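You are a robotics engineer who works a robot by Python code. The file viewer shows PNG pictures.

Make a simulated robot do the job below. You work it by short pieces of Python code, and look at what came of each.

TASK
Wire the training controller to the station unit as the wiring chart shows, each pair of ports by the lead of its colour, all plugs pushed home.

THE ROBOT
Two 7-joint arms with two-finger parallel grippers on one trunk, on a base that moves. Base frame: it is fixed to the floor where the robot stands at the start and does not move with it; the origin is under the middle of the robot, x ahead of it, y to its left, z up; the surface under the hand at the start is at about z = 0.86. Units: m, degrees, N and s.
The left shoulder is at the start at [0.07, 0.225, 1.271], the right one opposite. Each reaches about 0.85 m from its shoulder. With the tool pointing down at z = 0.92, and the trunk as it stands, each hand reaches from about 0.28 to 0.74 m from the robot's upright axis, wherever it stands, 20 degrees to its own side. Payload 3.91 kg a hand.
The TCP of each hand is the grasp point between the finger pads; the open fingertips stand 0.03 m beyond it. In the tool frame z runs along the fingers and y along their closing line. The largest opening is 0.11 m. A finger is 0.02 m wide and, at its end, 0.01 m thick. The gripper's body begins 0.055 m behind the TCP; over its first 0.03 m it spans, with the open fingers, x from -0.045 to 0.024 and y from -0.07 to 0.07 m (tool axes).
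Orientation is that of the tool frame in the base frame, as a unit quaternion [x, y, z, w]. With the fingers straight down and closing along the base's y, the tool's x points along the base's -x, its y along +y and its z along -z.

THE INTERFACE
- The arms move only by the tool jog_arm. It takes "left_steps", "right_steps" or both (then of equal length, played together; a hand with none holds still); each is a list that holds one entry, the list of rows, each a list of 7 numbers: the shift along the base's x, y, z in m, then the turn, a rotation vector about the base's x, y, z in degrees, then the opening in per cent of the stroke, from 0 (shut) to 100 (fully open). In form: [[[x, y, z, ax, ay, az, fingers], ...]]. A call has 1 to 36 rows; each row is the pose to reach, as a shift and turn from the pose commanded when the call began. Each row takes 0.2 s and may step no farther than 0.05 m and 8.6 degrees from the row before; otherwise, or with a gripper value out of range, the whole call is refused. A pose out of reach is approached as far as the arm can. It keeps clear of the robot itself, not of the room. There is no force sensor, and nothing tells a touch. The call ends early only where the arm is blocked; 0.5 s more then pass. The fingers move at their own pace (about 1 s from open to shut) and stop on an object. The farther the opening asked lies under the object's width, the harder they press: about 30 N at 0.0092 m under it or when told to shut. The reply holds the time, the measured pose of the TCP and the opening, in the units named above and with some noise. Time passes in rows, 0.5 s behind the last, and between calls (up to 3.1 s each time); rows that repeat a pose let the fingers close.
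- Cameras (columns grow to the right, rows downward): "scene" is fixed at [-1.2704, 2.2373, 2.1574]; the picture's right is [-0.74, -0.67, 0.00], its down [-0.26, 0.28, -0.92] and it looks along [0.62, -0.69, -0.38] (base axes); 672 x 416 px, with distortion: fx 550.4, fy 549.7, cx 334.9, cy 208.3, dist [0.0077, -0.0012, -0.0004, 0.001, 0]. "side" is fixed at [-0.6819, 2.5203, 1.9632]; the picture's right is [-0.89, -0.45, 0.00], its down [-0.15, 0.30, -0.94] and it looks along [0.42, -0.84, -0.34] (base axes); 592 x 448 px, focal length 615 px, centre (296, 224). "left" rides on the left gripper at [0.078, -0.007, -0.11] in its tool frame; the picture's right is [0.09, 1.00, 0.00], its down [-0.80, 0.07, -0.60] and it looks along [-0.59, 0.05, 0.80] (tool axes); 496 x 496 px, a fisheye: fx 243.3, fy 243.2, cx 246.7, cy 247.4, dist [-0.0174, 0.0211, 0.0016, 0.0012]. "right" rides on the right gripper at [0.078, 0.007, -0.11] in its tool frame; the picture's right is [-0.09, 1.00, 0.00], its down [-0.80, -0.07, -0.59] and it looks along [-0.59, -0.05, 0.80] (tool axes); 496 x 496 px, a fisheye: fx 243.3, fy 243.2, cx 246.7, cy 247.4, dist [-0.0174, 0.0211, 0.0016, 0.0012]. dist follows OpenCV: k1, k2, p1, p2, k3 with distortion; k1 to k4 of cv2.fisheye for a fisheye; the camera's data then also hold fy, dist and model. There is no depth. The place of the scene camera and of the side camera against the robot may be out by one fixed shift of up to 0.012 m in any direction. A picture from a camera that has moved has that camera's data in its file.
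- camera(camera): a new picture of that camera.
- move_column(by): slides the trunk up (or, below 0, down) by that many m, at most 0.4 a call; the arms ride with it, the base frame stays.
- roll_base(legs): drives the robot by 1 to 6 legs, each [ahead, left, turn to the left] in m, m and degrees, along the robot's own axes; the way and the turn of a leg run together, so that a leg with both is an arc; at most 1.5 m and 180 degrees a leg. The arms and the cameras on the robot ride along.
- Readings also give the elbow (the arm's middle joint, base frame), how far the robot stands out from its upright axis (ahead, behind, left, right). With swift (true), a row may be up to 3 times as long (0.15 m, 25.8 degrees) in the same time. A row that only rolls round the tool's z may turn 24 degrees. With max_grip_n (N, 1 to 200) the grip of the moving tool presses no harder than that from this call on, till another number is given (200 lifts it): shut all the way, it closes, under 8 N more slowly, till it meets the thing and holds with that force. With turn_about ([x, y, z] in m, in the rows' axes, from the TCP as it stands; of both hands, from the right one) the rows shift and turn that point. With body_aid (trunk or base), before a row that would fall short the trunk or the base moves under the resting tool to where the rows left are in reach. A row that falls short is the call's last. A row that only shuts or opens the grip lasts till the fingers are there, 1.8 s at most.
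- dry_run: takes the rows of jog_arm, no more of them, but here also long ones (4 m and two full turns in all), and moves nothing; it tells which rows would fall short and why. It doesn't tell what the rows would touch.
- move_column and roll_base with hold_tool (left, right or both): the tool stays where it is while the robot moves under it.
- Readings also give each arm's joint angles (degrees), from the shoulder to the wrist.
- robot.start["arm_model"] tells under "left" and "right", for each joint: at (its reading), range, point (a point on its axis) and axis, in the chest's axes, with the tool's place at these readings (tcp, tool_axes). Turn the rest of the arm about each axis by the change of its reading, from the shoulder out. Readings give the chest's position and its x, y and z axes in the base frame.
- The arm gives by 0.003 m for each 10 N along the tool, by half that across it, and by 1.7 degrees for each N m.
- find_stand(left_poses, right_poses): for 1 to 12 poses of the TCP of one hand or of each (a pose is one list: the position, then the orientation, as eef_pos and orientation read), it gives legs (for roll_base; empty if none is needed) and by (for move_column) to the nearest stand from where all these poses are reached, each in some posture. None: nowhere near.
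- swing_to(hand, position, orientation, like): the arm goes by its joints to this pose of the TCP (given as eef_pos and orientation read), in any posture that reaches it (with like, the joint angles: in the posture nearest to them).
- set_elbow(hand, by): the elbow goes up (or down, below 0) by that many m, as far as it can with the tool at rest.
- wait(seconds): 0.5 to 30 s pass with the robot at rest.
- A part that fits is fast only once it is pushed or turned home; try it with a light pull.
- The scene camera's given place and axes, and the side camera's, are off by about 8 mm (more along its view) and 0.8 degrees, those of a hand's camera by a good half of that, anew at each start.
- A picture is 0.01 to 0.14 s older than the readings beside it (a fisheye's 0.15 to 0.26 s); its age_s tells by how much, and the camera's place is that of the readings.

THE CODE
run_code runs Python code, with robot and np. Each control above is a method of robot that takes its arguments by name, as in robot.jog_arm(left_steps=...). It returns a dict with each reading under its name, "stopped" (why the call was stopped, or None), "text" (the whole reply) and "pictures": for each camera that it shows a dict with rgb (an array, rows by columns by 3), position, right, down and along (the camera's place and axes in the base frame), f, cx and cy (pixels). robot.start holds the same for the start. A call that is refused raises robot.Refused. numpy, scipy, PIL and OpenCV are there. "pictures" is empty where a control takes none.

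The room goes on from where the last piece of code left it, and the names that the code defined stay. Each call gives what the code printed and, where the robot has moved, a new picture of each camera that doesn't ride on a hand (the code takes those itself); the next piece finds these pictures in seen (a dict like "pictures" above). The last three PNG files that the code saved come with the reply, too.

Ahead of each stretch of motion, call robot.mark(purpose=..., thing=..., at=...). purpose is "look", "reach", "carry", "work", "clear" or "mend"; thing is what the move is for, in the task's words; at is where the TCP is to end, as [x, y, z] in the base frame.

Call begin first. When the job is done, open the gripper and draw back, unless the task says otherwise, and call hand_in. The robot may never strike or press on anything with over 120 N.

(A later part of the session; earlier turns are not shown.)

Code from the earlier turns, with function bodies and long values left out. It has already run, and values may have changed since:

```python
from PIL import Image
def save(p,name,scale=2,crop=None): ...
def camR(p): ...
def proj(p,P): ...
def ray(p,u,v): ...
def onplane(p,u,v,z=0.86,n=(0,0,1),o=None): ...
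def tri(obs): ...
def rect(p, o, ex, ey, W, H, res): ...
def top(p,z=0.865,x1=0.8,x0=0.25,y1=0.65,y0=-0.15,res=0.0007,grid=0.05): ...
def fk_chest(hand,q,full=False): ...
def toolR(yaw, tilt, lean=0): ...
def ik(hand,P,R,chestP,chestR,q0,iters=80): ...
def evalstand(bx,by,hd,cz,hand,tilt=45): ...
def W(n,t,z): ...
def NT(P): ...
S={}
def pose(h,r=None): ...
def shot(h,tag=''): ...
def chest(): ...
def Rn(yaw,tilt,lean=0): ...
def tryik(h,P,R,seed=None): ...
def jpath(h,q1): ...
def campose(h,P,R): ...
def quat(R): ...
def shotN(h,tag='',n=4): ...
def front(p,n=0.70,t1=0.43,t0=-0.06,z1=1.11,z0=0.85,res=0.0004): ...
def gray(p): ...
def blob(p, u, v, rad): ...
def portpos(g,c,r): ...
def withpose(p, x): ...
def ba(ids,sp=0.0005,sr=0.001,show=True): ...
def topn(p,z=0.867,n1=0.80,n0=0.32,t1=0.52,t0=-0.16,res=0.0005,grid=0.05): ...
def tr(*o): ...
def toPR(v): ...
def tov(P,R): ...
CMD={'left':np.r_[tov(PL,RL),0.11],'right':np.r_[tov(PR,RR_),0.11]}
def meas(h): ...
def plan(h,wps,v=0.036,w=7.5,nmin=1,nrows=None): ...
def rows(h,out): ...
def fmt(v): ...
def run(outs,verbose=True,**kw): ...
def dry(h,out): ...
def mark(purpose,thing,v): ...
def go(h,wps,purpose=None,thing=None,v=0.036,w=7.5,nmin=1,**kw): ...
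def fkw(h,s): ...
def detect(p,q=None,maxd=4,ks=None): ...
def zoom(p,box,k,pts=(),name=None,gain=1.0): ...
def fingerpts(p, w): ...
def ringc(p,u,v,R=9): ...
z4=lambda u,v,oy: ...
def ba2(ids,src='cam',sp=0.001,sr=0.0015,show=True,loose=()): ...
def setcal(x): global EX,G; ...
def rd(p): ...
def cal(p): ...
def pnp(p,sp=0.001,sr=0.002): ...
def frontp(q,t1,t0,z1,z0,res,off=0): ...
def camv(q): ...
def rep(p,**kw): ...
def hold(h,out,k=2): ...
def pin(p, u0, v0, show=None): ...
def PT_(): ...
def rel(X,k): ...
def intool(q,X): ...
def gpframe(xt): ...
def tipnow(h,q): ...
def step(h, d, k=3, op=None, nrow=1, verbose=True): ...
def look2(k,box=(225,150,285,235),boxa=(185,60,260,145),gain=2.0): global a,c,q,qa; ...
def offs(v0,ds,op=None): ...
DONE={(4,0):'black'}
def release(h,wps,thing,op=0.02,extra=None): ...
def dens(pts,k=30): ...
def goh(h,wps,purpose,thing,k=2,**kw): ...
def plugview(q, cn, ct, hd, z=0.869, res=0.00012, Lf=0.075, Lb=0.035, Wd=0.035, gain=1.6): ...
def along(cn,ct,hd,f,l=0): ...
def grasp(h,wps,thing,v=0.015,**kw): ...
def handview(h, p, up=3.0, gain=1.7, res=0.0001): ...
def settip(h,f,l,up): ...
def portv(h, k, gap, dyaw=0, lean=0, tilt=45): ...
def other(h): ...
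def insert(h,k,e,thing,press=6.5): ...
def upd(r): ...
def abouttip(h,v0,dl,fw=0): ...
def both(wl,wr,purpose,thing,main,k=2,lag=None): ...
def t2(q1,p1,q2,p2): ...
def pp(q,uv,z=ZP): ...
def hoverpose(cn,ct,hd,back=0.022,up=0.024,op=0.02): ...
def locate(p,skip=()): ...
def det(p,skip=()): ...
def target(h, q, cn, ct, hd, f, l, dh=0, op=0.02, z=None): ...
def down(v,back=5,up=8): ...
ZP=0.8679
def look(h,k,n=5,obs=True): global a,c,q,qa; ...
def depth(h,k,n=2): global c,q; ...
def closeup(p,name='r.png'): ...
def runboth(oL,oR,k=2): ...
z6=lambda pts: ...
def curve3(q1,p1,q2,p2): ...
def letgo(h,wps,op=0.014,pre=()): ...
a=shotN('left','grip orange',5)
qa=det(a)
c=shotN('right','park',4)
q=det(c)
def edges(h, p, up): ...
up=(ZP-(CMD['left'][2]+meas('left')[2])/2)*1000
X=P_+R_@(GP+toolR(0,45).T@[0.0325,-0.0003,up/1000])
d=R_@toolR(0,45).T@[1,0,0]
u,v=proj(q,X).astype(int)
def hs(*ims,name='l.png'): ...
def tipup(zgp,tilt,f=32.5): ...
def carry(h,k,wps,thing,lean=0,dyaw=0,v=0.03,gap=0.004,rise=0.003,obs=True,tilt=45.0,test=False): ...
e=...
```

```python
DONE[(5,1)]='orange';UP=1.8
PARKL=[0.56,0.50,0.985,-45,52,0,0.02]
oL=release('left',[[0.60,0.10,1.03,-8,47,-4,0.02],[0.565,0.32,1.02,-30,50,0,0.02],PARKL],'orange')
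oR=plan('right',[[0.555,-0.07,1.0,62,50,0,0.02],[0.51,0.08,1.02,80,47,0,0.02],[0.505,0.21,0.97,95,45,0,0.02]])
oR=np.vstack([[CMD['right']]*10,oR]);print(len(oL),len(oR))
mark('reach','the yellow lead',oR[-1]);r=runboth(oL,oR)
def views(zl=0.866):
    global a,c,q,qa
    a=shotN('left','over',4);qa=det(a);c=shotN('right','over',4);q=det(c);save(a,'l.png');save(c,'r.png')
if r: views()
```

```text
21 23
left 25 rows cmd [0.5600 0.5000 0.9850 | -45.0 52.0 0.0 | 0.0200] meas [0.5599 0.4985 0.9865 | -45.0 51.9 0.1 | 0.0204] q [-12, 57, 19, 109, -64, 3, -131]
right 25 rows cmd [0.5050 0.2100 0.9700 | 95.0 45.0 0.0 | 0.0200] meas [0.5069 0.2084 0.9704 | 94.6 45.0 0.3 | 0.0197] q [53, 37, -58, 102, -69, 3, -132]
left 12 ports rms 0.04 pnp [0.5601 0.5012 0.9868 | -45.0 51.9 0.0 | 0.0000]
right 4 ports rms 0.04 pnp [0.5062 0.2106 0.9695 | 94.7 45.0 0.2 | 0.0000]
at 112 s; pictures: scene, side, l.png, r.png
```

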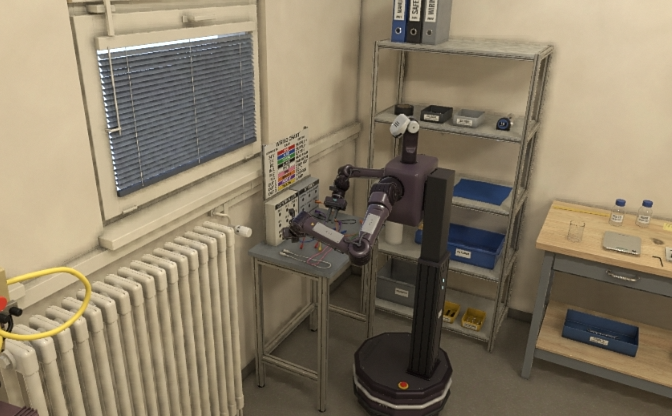

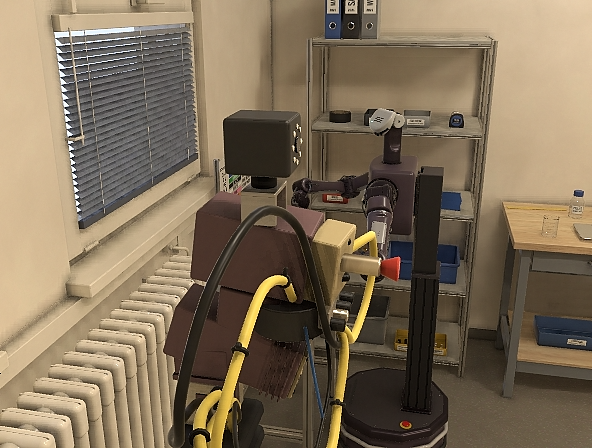

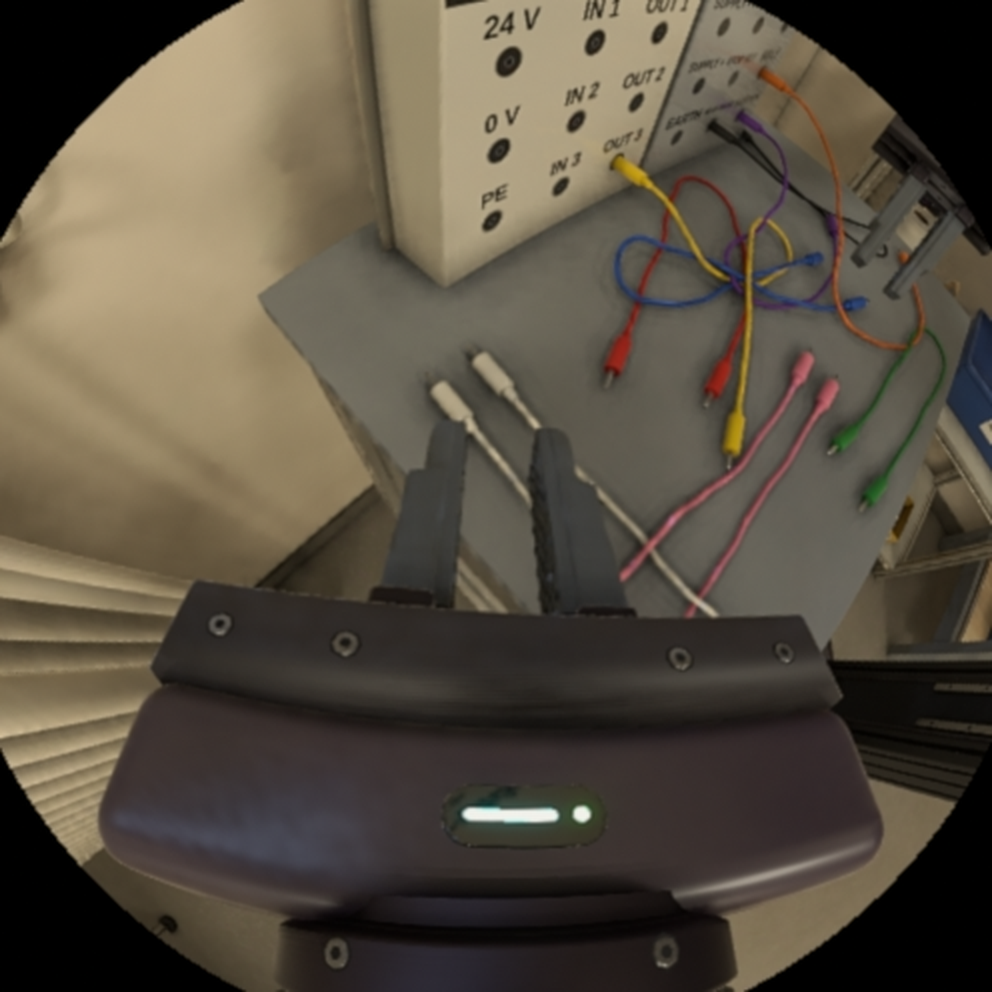

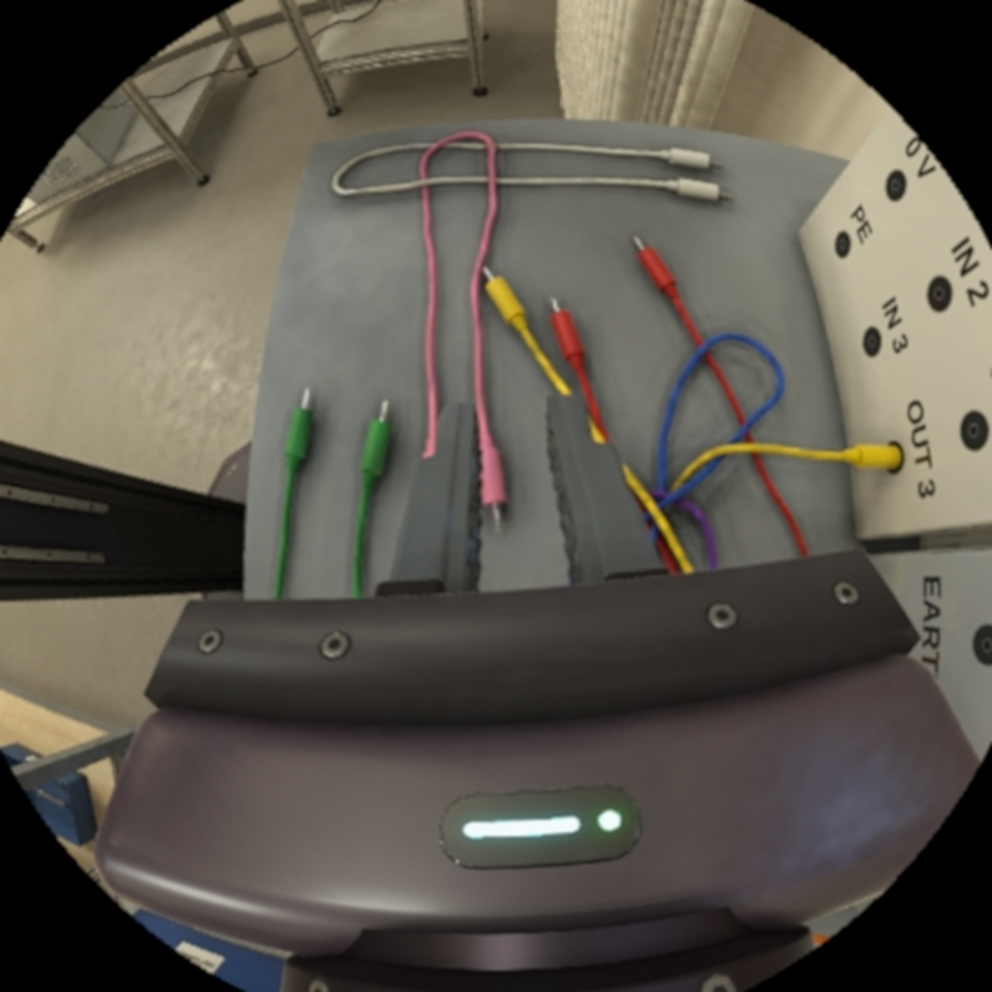

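```python
a=shotN('left','over',8);qa=det(a);c=shotN('right','over',8);q=det(c)
zoom(a,(295,25,485,235),6,name='l.png',gain=1.6);zoom(c,(260,150,420,300),7,name='r.png',gain=1.3)
print('yellow',pp(q,(486,268)),pp(q,(493,281)),pp(q,(516,319)),t2(q,(493,281),qa,(732,452)),t2(q,(516,319),qa,(738,416)))
print('redB',pp(q,(559,312)),pp(q,(573,352)),'redA',pp(q,(645,250)),pp(q,(667,283)))
print('green',pp(q,(382,420)),pp(q,(372,473)),pp(q,(303,408)),pp(q,(296,457)))
```

```text
left 12 ports rms 0.04 pnp [0.5601 0.5012 0.9868 | -45.0 51.9 0.0 | 0.0000]
right 4 ports rms 0.04 pnp [0.5062 0.2106 0.9695 | 94.7 45.0 0.2 | 0.0000]
yellow [0.48713301 0.34810864 0.869     ] [0.4914315  0.33826877 0.869     ] [0.50475668 0.31155193 0.869     ] (array([0.4913, 0.3379, 0.8696]), np.float64(0.2)) (array([0.5047, 0.3115, 0.8691]), np.float64(0.1))
redB [0.52935737 0.31621019 0.869     ] [0.53614513 0.29054546 0.869     ] redA [0.58569917 0.3644555  0.869     ] [0.59653504 0.33998378 0.869     ]
green [0.43126424 0.25230411 0.869     ] [0.42729749 0.22272197 0.869     ] [0.38152151 0.26179931 0.869     ] [0.38002489 0.23259753 0.869     ]
at 112 s; pictures: l.png, r.png
```

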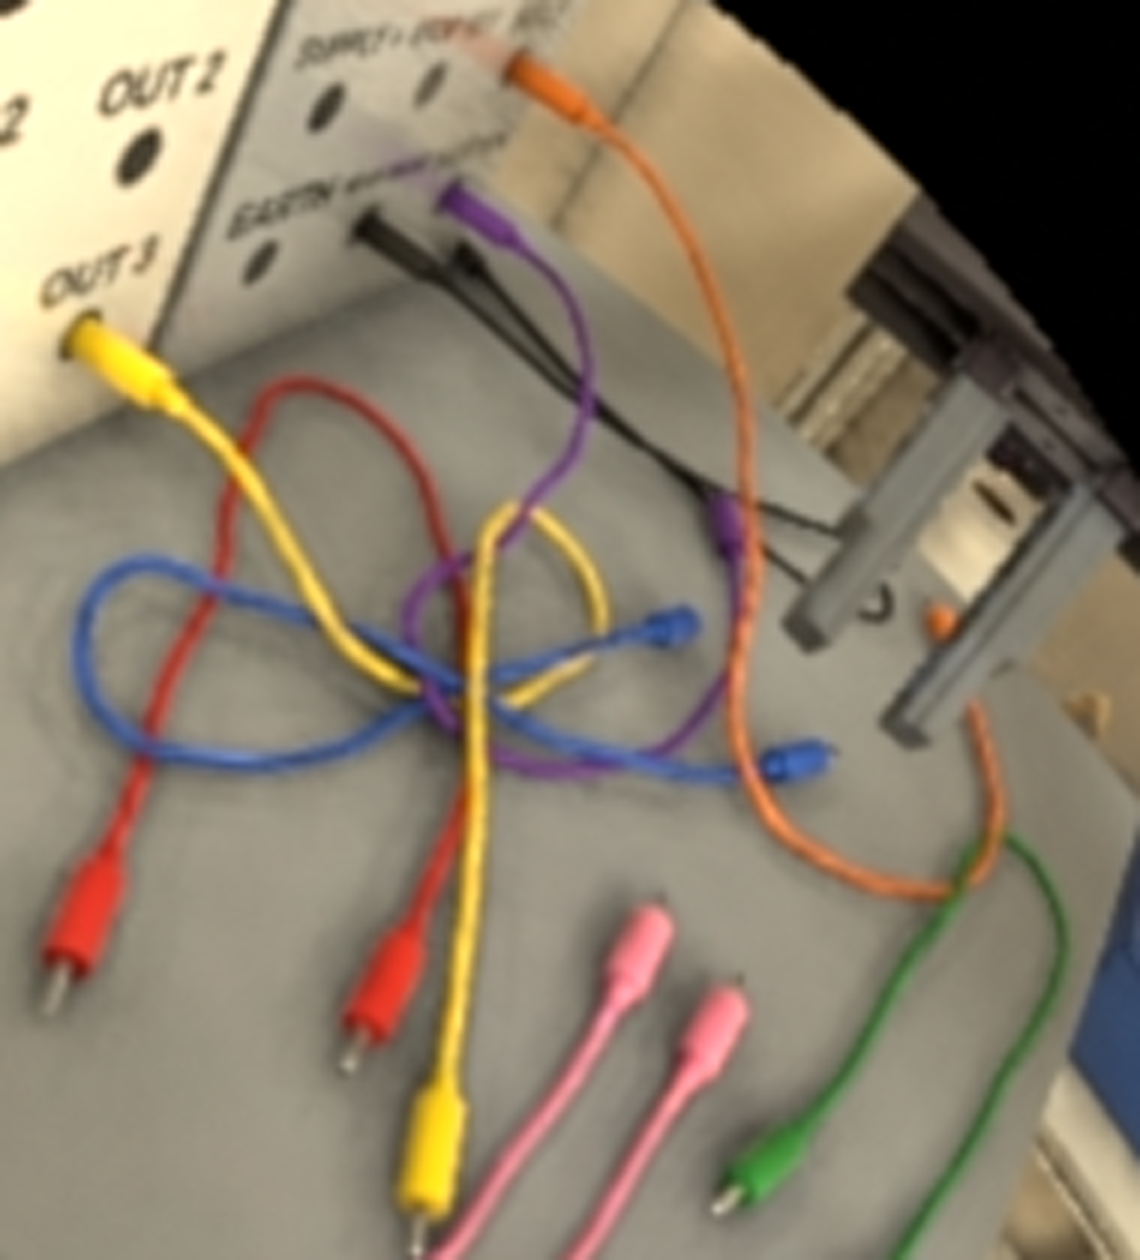

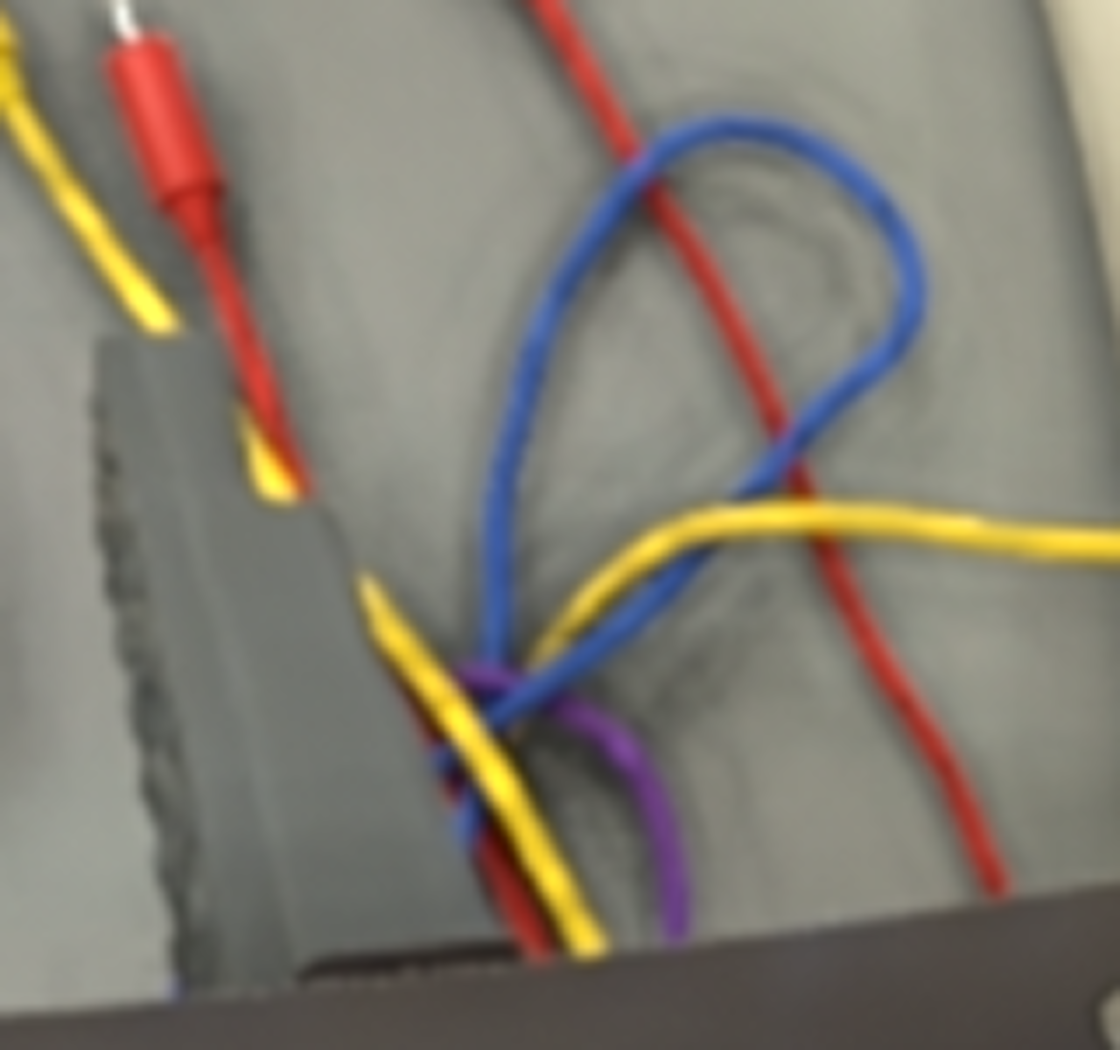

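```python
hv=hoverpose(0.5005,0.3195,115,op=0.019);wps=[[0.513,0.27,0.925,108,45,0,0.019],hv]
t=dry('right',plan('right',wps+[[0.5005,0.3195,0.865,115,45,0,0.019]]));print(t)
if 'every' in t:
    goh('right',wps,'reach','the yellow lead')
    c=shotN('right','hover',4);q=det(c);Image.fromarray(plugview(q,0.5005,0.3195,115,z=ZP,Lf=0.05,gain=1.2)).save('l.png')
```

```text
every row is in reach
right 7 rows cmd [0.5098 0.2996 0.8900 | 115.0 45.0 0.0 | 0.0190] meas [0.5115 0.2986 0.8892 | 115.0 44.8 -0.0 | 0.0197] q [61, 14, -75, 69, -68, 13, -157]
right 0 ports rms 0.00 pnp [0.5116 0.2986 0.8892 | 115.0 44.8 -0.0 | 0.0000]
at 114 s; pictures: scene, side, l.png
```

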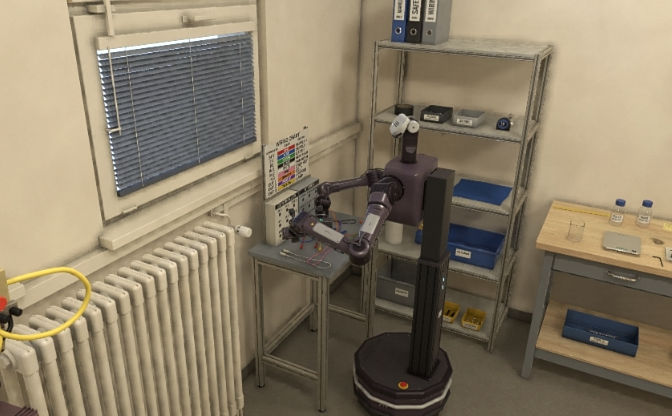

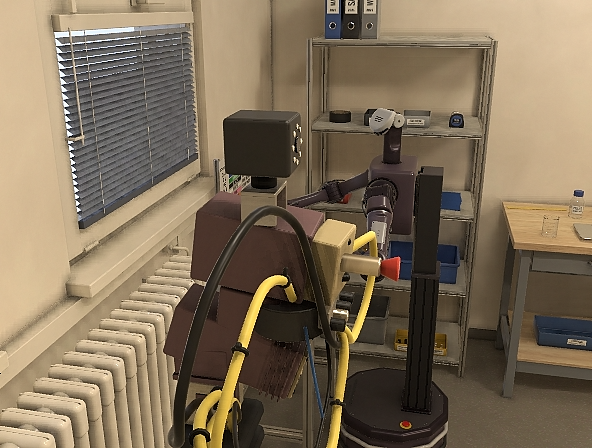

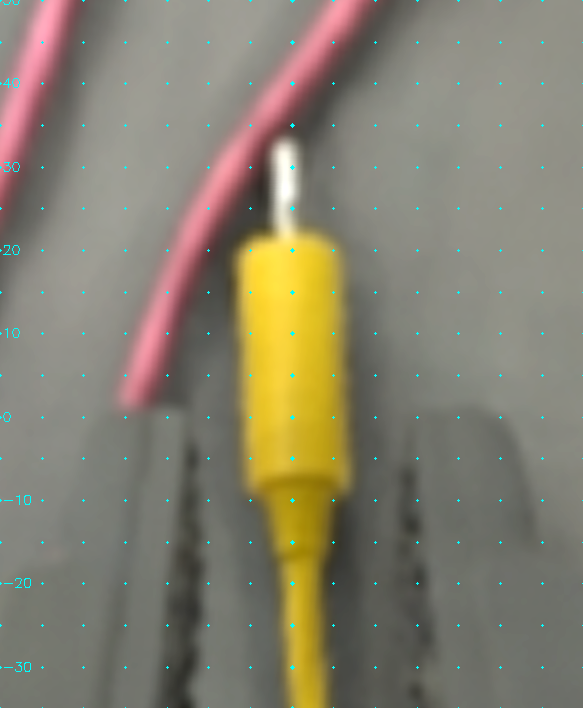

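```python
import inspect
print(CMD, DONE)
views()
```

```text
{'left': array([ 5.60e-01,  5.00e-01,  9.85e-01, -4.50e+01,  5.20e+01,  0.00e+00,
        2.00e-02]), 'right': array([5.09797602e-01, 2.99561229e-01, 8.90000000e-01, 1.15000000e+02,
       4.50000000e+01, 0.00000000e+00, 1.90000000e-02])} {(4, 0): 'black', (5, 0): 'purple', (2, 0): 'yellow', (5, 1): 'orange'}
left 12 ports rms 0.04 pnp [0.5604 0.5000 0.9867 | -45.0 51.9 0.0 | 0.0000]
right 0 ports rms 0.00 pnp [0.5116 0.2986 0.8892 | 115.0 44.8 -0.0 | 0.0000]
at 114 s; pictures: l.png, r.png
```

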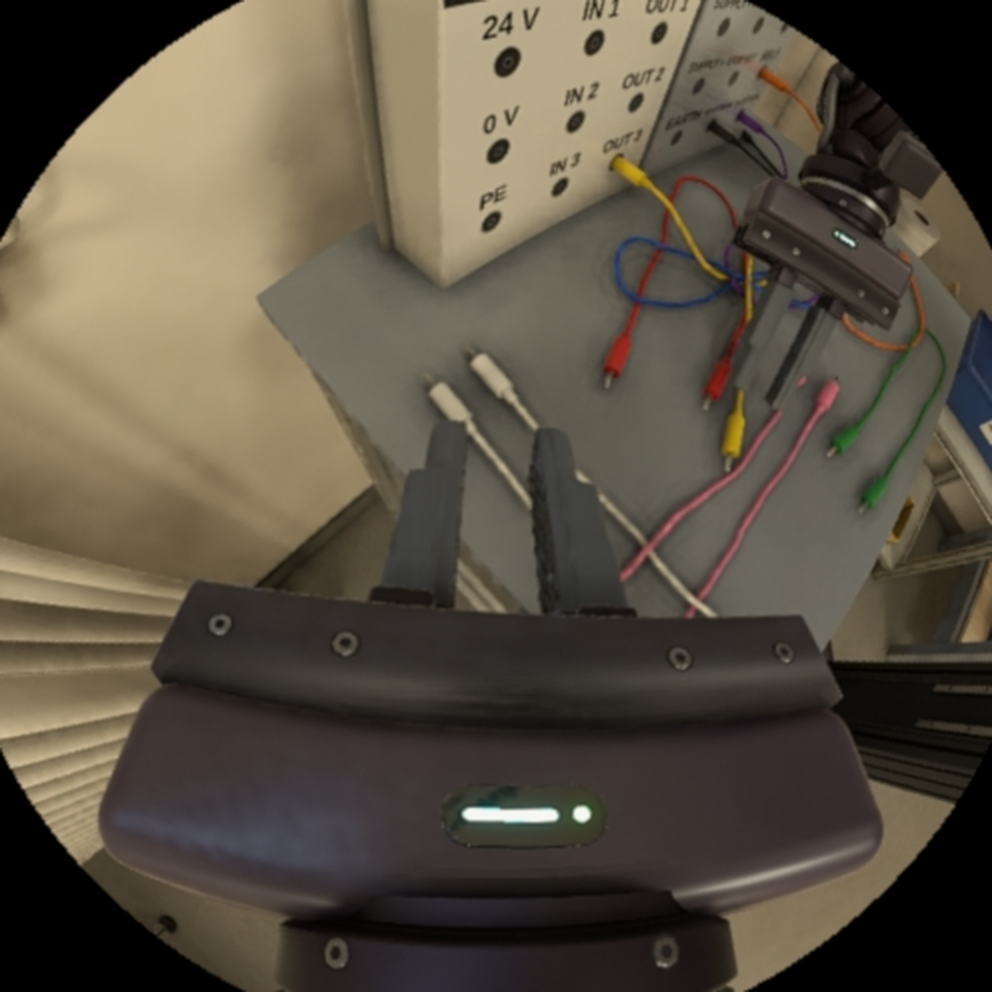

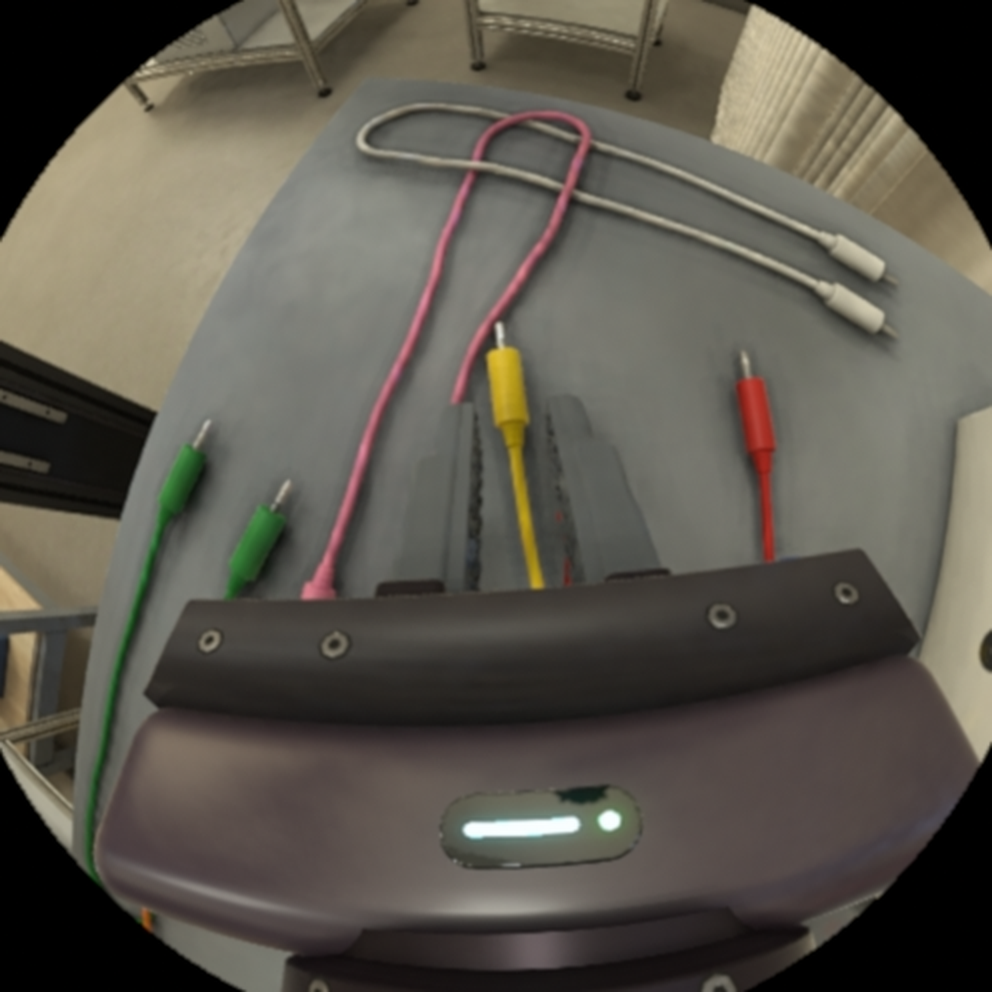

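```python
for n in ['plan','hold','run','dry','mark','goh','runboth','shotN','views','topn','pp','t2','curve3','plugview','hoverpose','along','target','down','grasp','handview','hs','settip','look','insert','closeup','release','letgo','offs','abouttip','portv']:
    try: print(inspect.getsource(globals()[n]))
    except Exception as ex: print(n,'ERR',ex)
im=plugview(q,0.5005,0.3195,115,z=ZP,Lf=0.05)
print(type(im))
```

```text
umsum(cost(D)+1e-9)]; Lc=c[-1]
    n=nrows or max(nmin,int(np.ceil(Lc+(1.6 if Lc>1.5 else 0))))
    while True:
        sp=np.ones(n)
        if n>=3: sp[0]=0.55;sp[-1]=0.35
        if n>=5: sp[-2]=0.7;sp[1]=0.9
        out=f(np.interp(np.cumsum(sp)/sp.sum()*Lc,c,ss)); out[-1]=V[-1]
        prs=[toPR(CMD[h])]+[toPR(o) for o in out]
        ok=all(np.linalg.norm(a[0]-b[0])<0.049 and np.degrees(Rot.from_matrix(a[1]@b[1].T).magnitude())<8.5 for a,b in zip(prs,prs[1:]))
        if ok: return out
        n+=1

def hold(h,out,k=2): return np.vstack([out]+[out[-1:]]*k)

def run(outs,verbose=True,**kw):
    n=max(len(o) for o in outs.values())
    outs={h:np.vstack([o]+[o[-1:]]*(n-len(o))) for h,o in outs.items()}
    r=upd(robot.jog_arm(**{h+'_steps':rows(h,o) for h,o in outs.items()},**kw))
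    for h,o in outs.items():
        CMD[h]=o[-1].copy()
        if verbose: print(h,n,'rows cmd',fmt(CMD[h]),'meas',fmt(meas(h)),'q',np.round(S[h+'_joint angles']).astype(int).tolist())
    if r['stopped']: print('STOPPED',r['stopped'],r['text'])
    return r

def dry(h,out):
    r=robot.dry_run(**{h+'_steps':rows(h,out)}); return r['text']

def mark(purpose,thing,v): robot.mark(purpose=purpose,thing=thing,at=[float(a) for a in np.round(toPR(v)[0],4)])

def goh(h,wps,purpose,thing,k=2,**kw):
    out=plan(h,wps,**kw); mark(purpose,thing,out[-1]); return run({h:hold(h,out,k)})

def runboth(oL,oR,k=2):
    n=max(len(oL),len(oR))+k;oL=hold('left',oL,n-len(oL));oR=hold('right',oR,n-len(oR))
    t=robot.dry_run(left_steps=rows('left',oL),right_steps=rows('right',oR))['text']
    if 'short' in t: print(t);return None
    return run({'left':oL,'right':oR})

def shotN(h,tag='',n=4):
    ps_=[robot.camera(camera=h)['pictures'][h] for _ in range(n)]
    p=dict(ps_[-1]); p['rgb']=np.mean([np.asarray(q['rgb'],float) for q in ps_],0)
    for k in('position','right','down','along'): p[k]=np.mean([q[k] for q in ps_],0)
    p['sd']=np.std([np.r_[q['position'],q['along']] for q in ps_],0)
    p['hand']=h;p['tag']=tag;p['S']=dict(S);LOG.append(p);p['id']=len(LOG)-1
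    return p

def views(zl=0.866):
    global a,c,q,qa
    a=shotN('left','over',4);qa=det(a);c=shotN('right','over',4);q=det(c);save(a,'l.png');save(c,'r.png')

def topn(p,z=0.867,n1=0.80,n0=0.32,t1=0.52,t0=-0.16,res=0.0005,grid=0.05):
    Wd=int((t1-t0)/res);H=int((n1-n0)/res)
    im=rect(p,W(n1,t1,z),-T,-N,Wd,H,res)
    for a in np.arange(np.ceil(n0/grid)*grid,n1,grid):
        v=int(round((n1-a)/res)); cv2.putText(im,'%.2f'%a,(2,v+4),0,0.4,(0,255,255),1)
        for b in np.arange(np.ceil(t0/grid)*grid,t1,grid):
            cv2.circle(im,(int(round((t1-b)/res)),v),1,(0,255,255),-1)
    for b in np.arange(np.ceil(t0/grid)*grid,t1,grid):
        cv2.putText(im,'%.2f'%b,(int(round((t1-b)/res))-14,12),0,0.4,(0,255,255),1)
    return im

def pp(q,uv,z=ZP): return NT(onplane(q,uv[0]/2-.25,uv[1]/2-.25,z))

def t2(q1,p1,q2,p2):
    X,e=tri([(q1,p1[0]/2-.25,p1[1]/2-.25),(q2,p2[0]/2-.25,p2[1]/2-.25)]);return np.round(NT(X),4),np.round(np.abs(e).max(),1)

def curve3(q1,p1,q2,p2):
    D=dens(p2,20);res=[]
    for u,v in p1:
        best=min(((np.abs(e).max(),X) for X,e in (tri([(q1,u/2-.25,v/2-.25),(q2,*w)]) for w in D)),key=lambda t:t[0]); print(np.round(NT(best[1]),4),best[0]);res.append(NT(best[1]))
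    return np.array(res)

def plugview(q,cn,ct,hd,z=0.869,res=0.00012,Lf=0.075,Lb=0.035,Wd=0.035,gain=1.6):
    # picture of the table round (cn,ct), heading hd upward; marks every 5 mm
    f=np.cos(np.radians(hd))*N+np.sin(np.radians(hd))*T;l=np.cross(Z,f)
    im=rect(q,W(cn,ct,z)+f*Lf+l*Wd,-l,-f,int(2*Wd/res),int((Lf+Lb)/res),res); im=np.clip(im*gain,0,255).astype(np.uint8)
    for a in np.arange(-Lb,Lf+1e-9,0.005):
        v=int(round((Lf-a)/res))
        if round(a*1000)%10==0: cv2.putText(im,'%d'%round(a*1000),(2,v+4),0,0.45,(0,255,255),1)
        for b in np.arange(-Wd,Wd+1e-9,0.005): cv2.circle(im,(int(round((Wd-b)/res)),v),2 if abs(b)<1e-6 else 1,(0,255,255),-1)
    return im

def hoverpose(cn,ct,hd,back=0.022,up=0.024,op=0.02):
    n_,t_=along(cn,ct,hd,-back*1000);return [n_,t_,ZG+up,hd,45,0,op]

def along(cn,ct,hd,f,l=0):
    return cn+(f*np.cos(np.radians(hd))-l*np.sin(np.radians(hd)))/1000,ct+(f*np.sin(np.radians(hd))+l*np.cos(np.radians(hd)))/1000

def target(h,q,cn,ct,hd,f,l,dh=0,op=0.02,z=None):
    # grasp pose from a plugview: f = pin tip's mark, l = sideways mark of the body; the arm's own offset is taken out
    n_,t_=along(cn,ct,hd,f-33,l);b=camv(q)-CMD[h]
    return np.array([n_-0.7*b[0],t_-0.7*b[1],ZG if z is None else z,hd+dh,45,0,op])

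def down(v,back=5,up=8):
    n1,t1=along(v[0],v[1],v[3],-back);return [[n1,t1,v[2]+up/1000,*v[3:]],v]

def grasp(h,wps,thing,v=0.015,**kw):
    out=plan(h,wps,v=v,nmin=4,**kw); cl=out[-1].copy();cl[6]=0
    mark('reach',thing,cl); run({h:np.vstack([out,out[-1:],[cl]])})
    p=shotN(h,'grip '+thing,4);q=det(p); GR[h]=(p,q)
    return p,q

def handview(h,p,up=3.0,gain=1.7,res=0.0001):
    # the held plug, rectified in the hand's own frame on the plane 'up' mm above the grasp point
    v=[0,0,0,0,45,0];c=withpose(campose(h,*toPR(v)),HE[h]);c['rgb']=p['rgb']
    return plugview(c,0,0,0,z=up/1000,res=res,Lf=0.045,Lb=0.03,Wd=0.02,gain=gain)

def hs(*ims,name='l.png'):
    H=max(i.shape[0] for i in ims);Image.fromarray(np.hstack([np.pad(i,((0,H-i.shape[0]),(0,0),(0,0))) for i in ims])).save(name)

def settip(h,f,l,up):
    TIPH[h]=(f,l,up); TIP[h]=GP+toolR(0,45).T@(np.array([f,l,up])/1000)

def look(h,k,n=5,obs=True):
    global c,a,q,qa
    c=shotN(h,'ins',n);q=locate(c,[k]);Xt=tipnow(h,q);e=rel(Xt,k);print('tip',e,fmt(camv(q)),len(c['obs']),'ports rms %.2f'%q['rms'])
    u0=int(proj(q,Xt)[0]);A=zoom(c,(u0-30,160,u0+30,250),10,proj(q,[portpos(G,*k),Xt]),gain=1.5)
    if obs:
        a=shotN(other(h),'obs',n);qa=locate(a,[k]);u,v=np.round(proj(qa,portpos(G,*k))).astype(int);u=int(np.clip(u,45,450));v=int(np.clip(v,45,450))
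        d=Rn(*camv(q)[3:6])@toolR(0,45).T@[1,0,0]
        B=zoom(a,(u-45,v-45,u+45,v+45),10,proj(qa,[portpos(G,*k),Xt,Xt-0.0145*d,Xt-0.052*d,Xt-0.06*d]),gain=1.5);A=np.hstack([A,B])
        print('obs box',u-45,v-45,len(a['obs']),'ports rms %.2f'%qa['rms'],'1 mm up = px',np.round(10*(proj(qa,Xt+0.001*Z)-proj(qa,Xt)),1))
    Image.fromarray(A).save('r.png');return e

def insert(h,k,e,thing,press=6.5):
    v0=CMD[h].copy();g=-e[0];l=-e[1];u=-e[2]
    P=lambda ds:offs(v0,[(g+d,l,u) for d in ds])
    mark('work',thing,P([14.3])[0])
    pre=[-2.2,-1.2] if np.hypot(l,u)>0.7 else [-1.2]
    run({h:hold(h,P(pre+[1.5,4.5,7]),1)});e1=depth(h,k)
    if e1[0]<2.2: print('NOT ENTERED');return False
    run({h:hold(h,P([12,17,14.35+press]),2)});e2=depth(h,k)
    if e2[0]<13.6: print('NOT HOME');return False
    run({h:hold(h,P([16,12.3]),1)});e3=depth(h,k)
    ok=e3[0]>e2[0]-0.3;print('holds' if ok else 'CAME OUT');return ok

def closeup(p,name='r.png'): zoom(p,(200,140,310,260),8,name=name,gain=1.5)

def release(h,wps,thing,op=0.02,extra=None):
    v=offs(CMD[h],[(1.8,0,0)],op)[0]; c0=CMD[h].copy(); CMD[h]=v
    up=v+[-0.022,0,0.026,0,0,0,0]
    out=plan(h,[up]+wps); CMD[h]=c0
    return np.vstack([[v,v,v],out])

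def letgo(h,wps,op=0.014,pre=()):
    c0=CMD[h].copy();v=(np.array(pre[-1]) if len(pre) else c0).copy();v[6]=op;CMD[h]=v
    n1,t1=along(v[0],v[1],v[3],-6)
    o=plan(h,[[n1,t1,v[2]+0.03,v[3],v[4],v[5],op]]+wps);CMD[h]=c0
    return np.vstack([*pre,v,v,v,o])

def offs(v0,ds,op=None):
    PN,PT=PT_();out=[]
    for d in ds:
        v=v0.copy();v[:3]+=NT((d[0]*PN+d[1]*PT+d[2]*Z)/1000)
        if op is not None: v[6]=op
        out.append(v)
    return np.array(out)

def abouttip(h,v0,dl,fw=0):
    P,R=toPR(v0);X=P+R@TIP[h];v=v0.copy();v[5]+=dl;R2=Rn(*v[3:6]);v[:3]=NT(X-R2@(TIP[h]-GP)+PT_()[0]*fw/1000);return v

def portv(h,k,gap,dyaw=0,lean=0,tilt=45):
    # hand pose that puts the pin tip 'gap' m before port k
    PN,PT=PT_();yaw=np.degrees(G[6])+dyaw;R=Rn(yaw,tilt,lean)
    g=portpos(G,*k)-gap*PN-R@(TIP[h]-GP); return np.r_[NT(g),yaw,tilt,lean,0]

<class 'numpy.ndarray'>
at 114 s; pictures: none, as the robot has not moved
```

```python
v=target('right',q,0.5005,0.3195,115,33.7,-0.8,2,op=0.016,z=0.8655);print(fmt(v))
c,q=grasp('right',down(v),'the yellow lead')
print(S['right_opening'] if 'right_opening' in S else [k for k in S])
hs(handview('right',c,1.8));save(c,'r.png')
```

```text
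[0.4997 0.3212 0.8655 | 117.0 45.0 0.0 | 0.0160]
right 6 rows cmd [0.4997 0.3212 0.8655 | 117.0 45.0 0.0 | 0.0000] meas [0.5012 0.3205 0.8668 | 117.1 45.1 0.1 | 0.0107] q [61, 9, -78, 63, -66, 14, -160]
right 0 ports rms 0.00 pnp [0.5013 0.3205 0.8668 | 117.1 45.1 0.1 | 0.0000]
['stopped', 'time_s', 'left_eef_pos', 'left_orientation', 'left_grip_width', 'left_joint angles', 'left_elbow', 'right_eef_pos', 'right_orientation', 'right_grip_width', 'right_joint angles', 'right_elbow', 'trunk travel left (down, up)', 'robot x, y, heading', 'stands out', 'chest position', 'chest axes', 'arm_model', "right joints allow a turn about the tool's z of"]
at 115 s; pictures: scene, side, l.png, r.png
```

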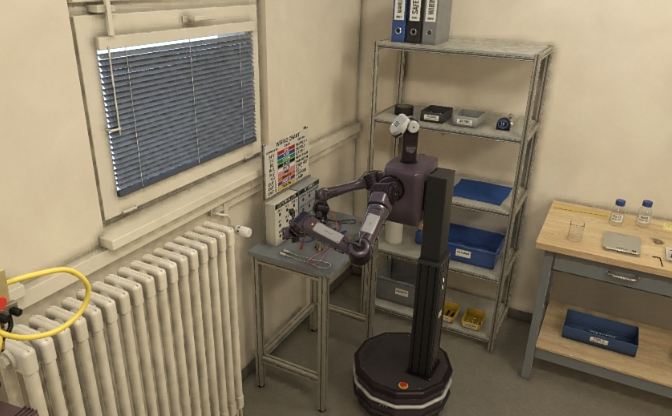

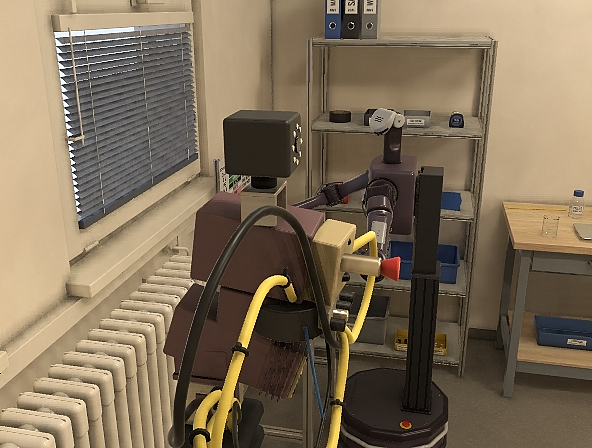

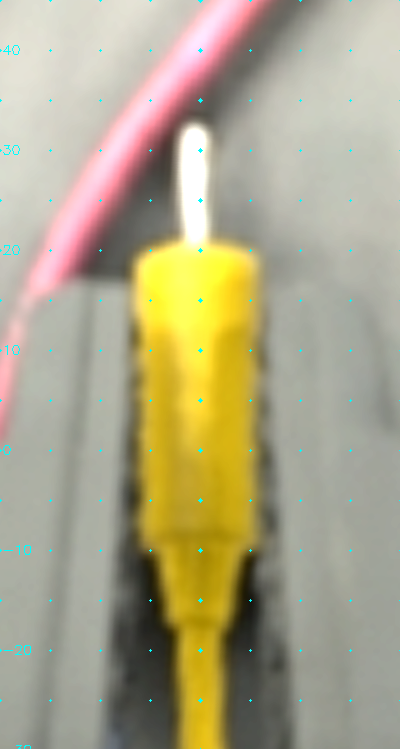

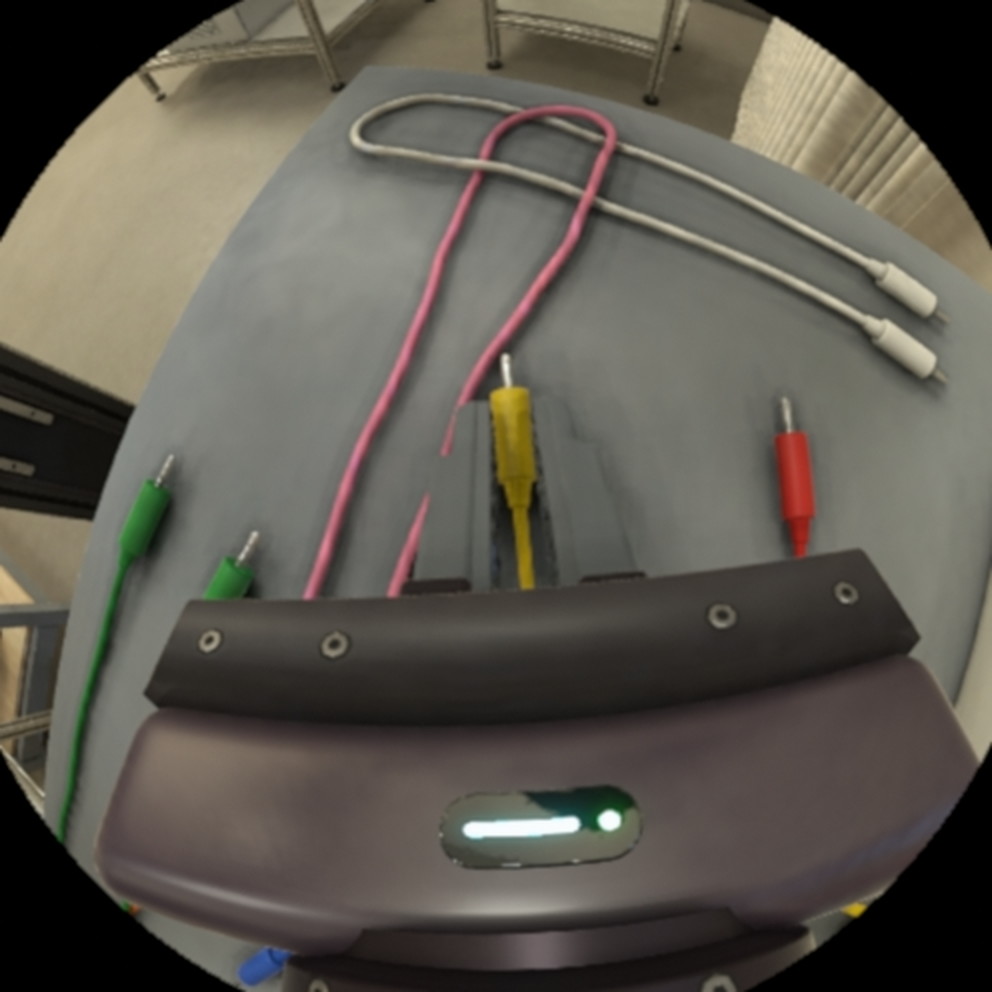

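```python
settip('right',32.8,0.4,1.8)
k=(5,2)
e=carry('right',k,[[0.505,0.305,0.90,114,45,0,0],[0.55,0.23,0.975,88,45,0,0],[0.595,0.12,1.03,45,45,0,0],[0.625,0.03,1.04,12,45,0,0]],'the yellow lead',v=0.034)
print(e)
```

```text
19 every row is in reach
right 21 rows cmd [0.6783 -0.0054 1.0249 | 0.7 45.0 0.0 | 0.0000] meas [0.6785 -0.0048 1.0244 | 1.0 44.8 -0.0 | 0.0107] q [56, 48, -52, 107, -67, -49, -61]
tip [-2.8  -0.48  0.11] [0.6795 -0.0061 1.0252 | 1.1 44.7 0.0 | 0.0000] 6 ports rms 0.10
obs box 347 0 12 ports rms 0.04 1 mm up = px [ 2.1 -4.2]
[-2.8  -0.48  0.11]
at 121 s; pictures: scene, side, r.png, l.png
```

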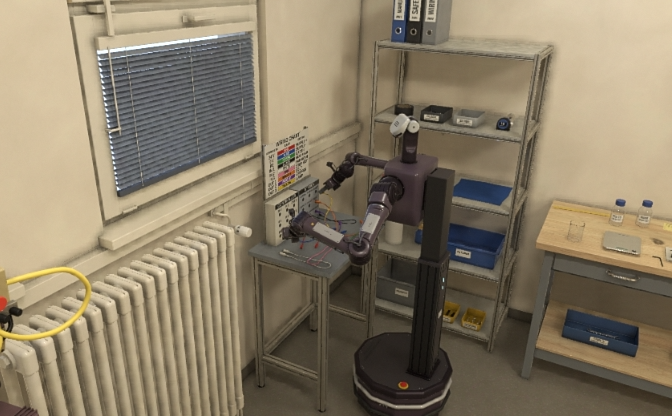

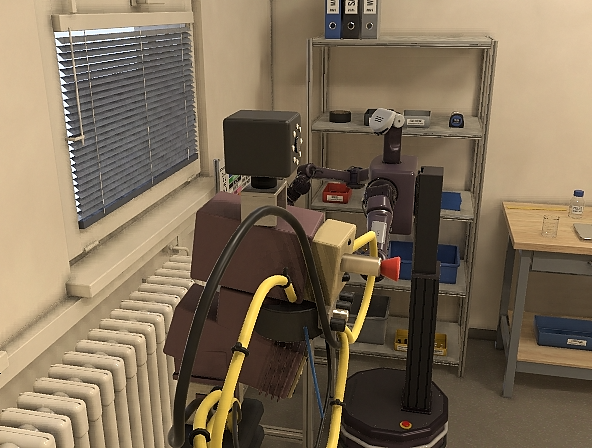

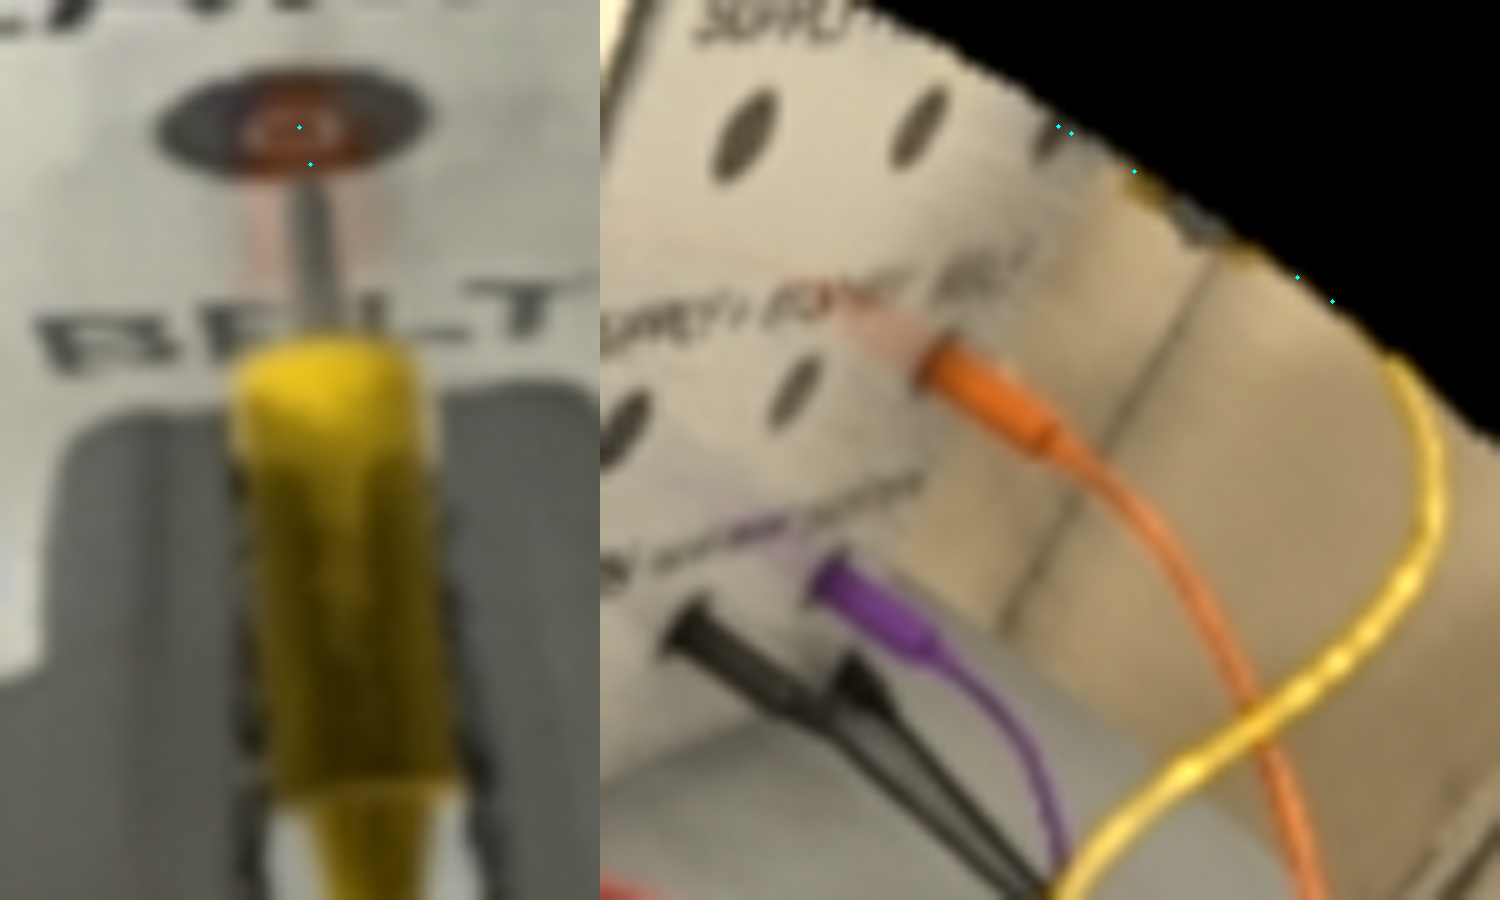

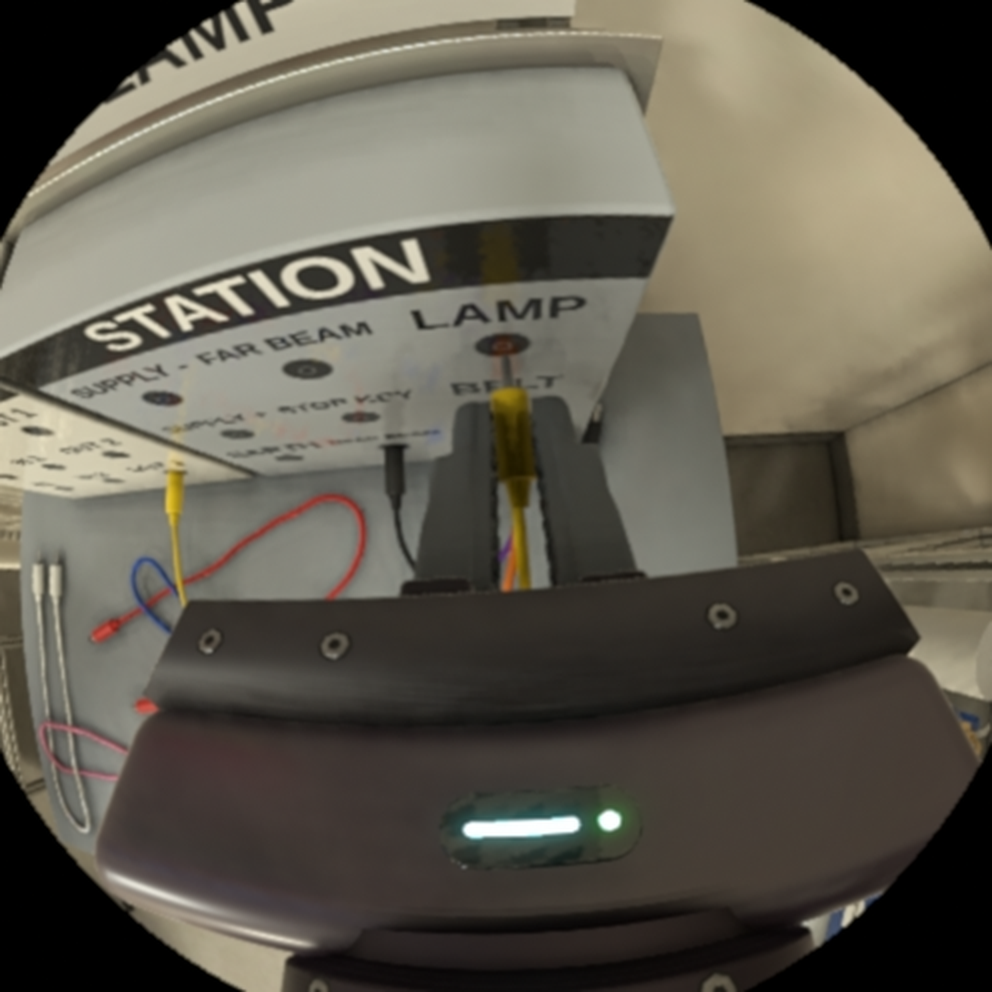

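```python
ok=insert('right',k,e,'the yellow lead')
if ok: DONE[k]='yellow'
c=shotN('right','in',4);closeup(c)
a=shotN('left','over',4);qa=det(a);save(a,'l.png')
```

```text
right 5 rows cmd [0.6880 -0.0048 1.0248 | 0.7 45.0 0.0 | 0.0000] meas [0.6867 -0.0063 1.0265 | 1.0 44.7 -0.0 | 0.0107] q [57, 47, -52, 104, -66, -48, -62]
  tip [4.13 0.07 0.27] 5 ports rms 0.09 tilt 44.7
right 5 rows cmd [0.7019 -0.0046 1.0248 | 0.7 45.0 0.0 | 0.0000] meas [0.6956 -0.0043 1.0250 | 1.1 44.3 -0.0 | 0.0106] q [58, 46, -52, 101, -65, -48, -65]
  tip [14.28  0.12  0.43] 3 ports rms 0.05 tilt 44.2
right 3 rows cmd [0.6933 -0.0047 1.0248 | 0.7 45.0 0.0 | 0.0000] meas [0.6956 -0.0048 1.0248 | 0.6 45.4 0.1 | 0.0106] q [57, 47, -52, 103, -64, -49, -64]
  tip [13.88  0.03  0.62] 3 ports rms 0.10 tilt 45.2
CAME OUT
left 12 ports rms 0.04 pnp [0.5617 0.4997 0.9864 | -44.9 51.8 -0.0 | 0.0000]
at 124 s; pictures: scene, side, r.png, l.png
```

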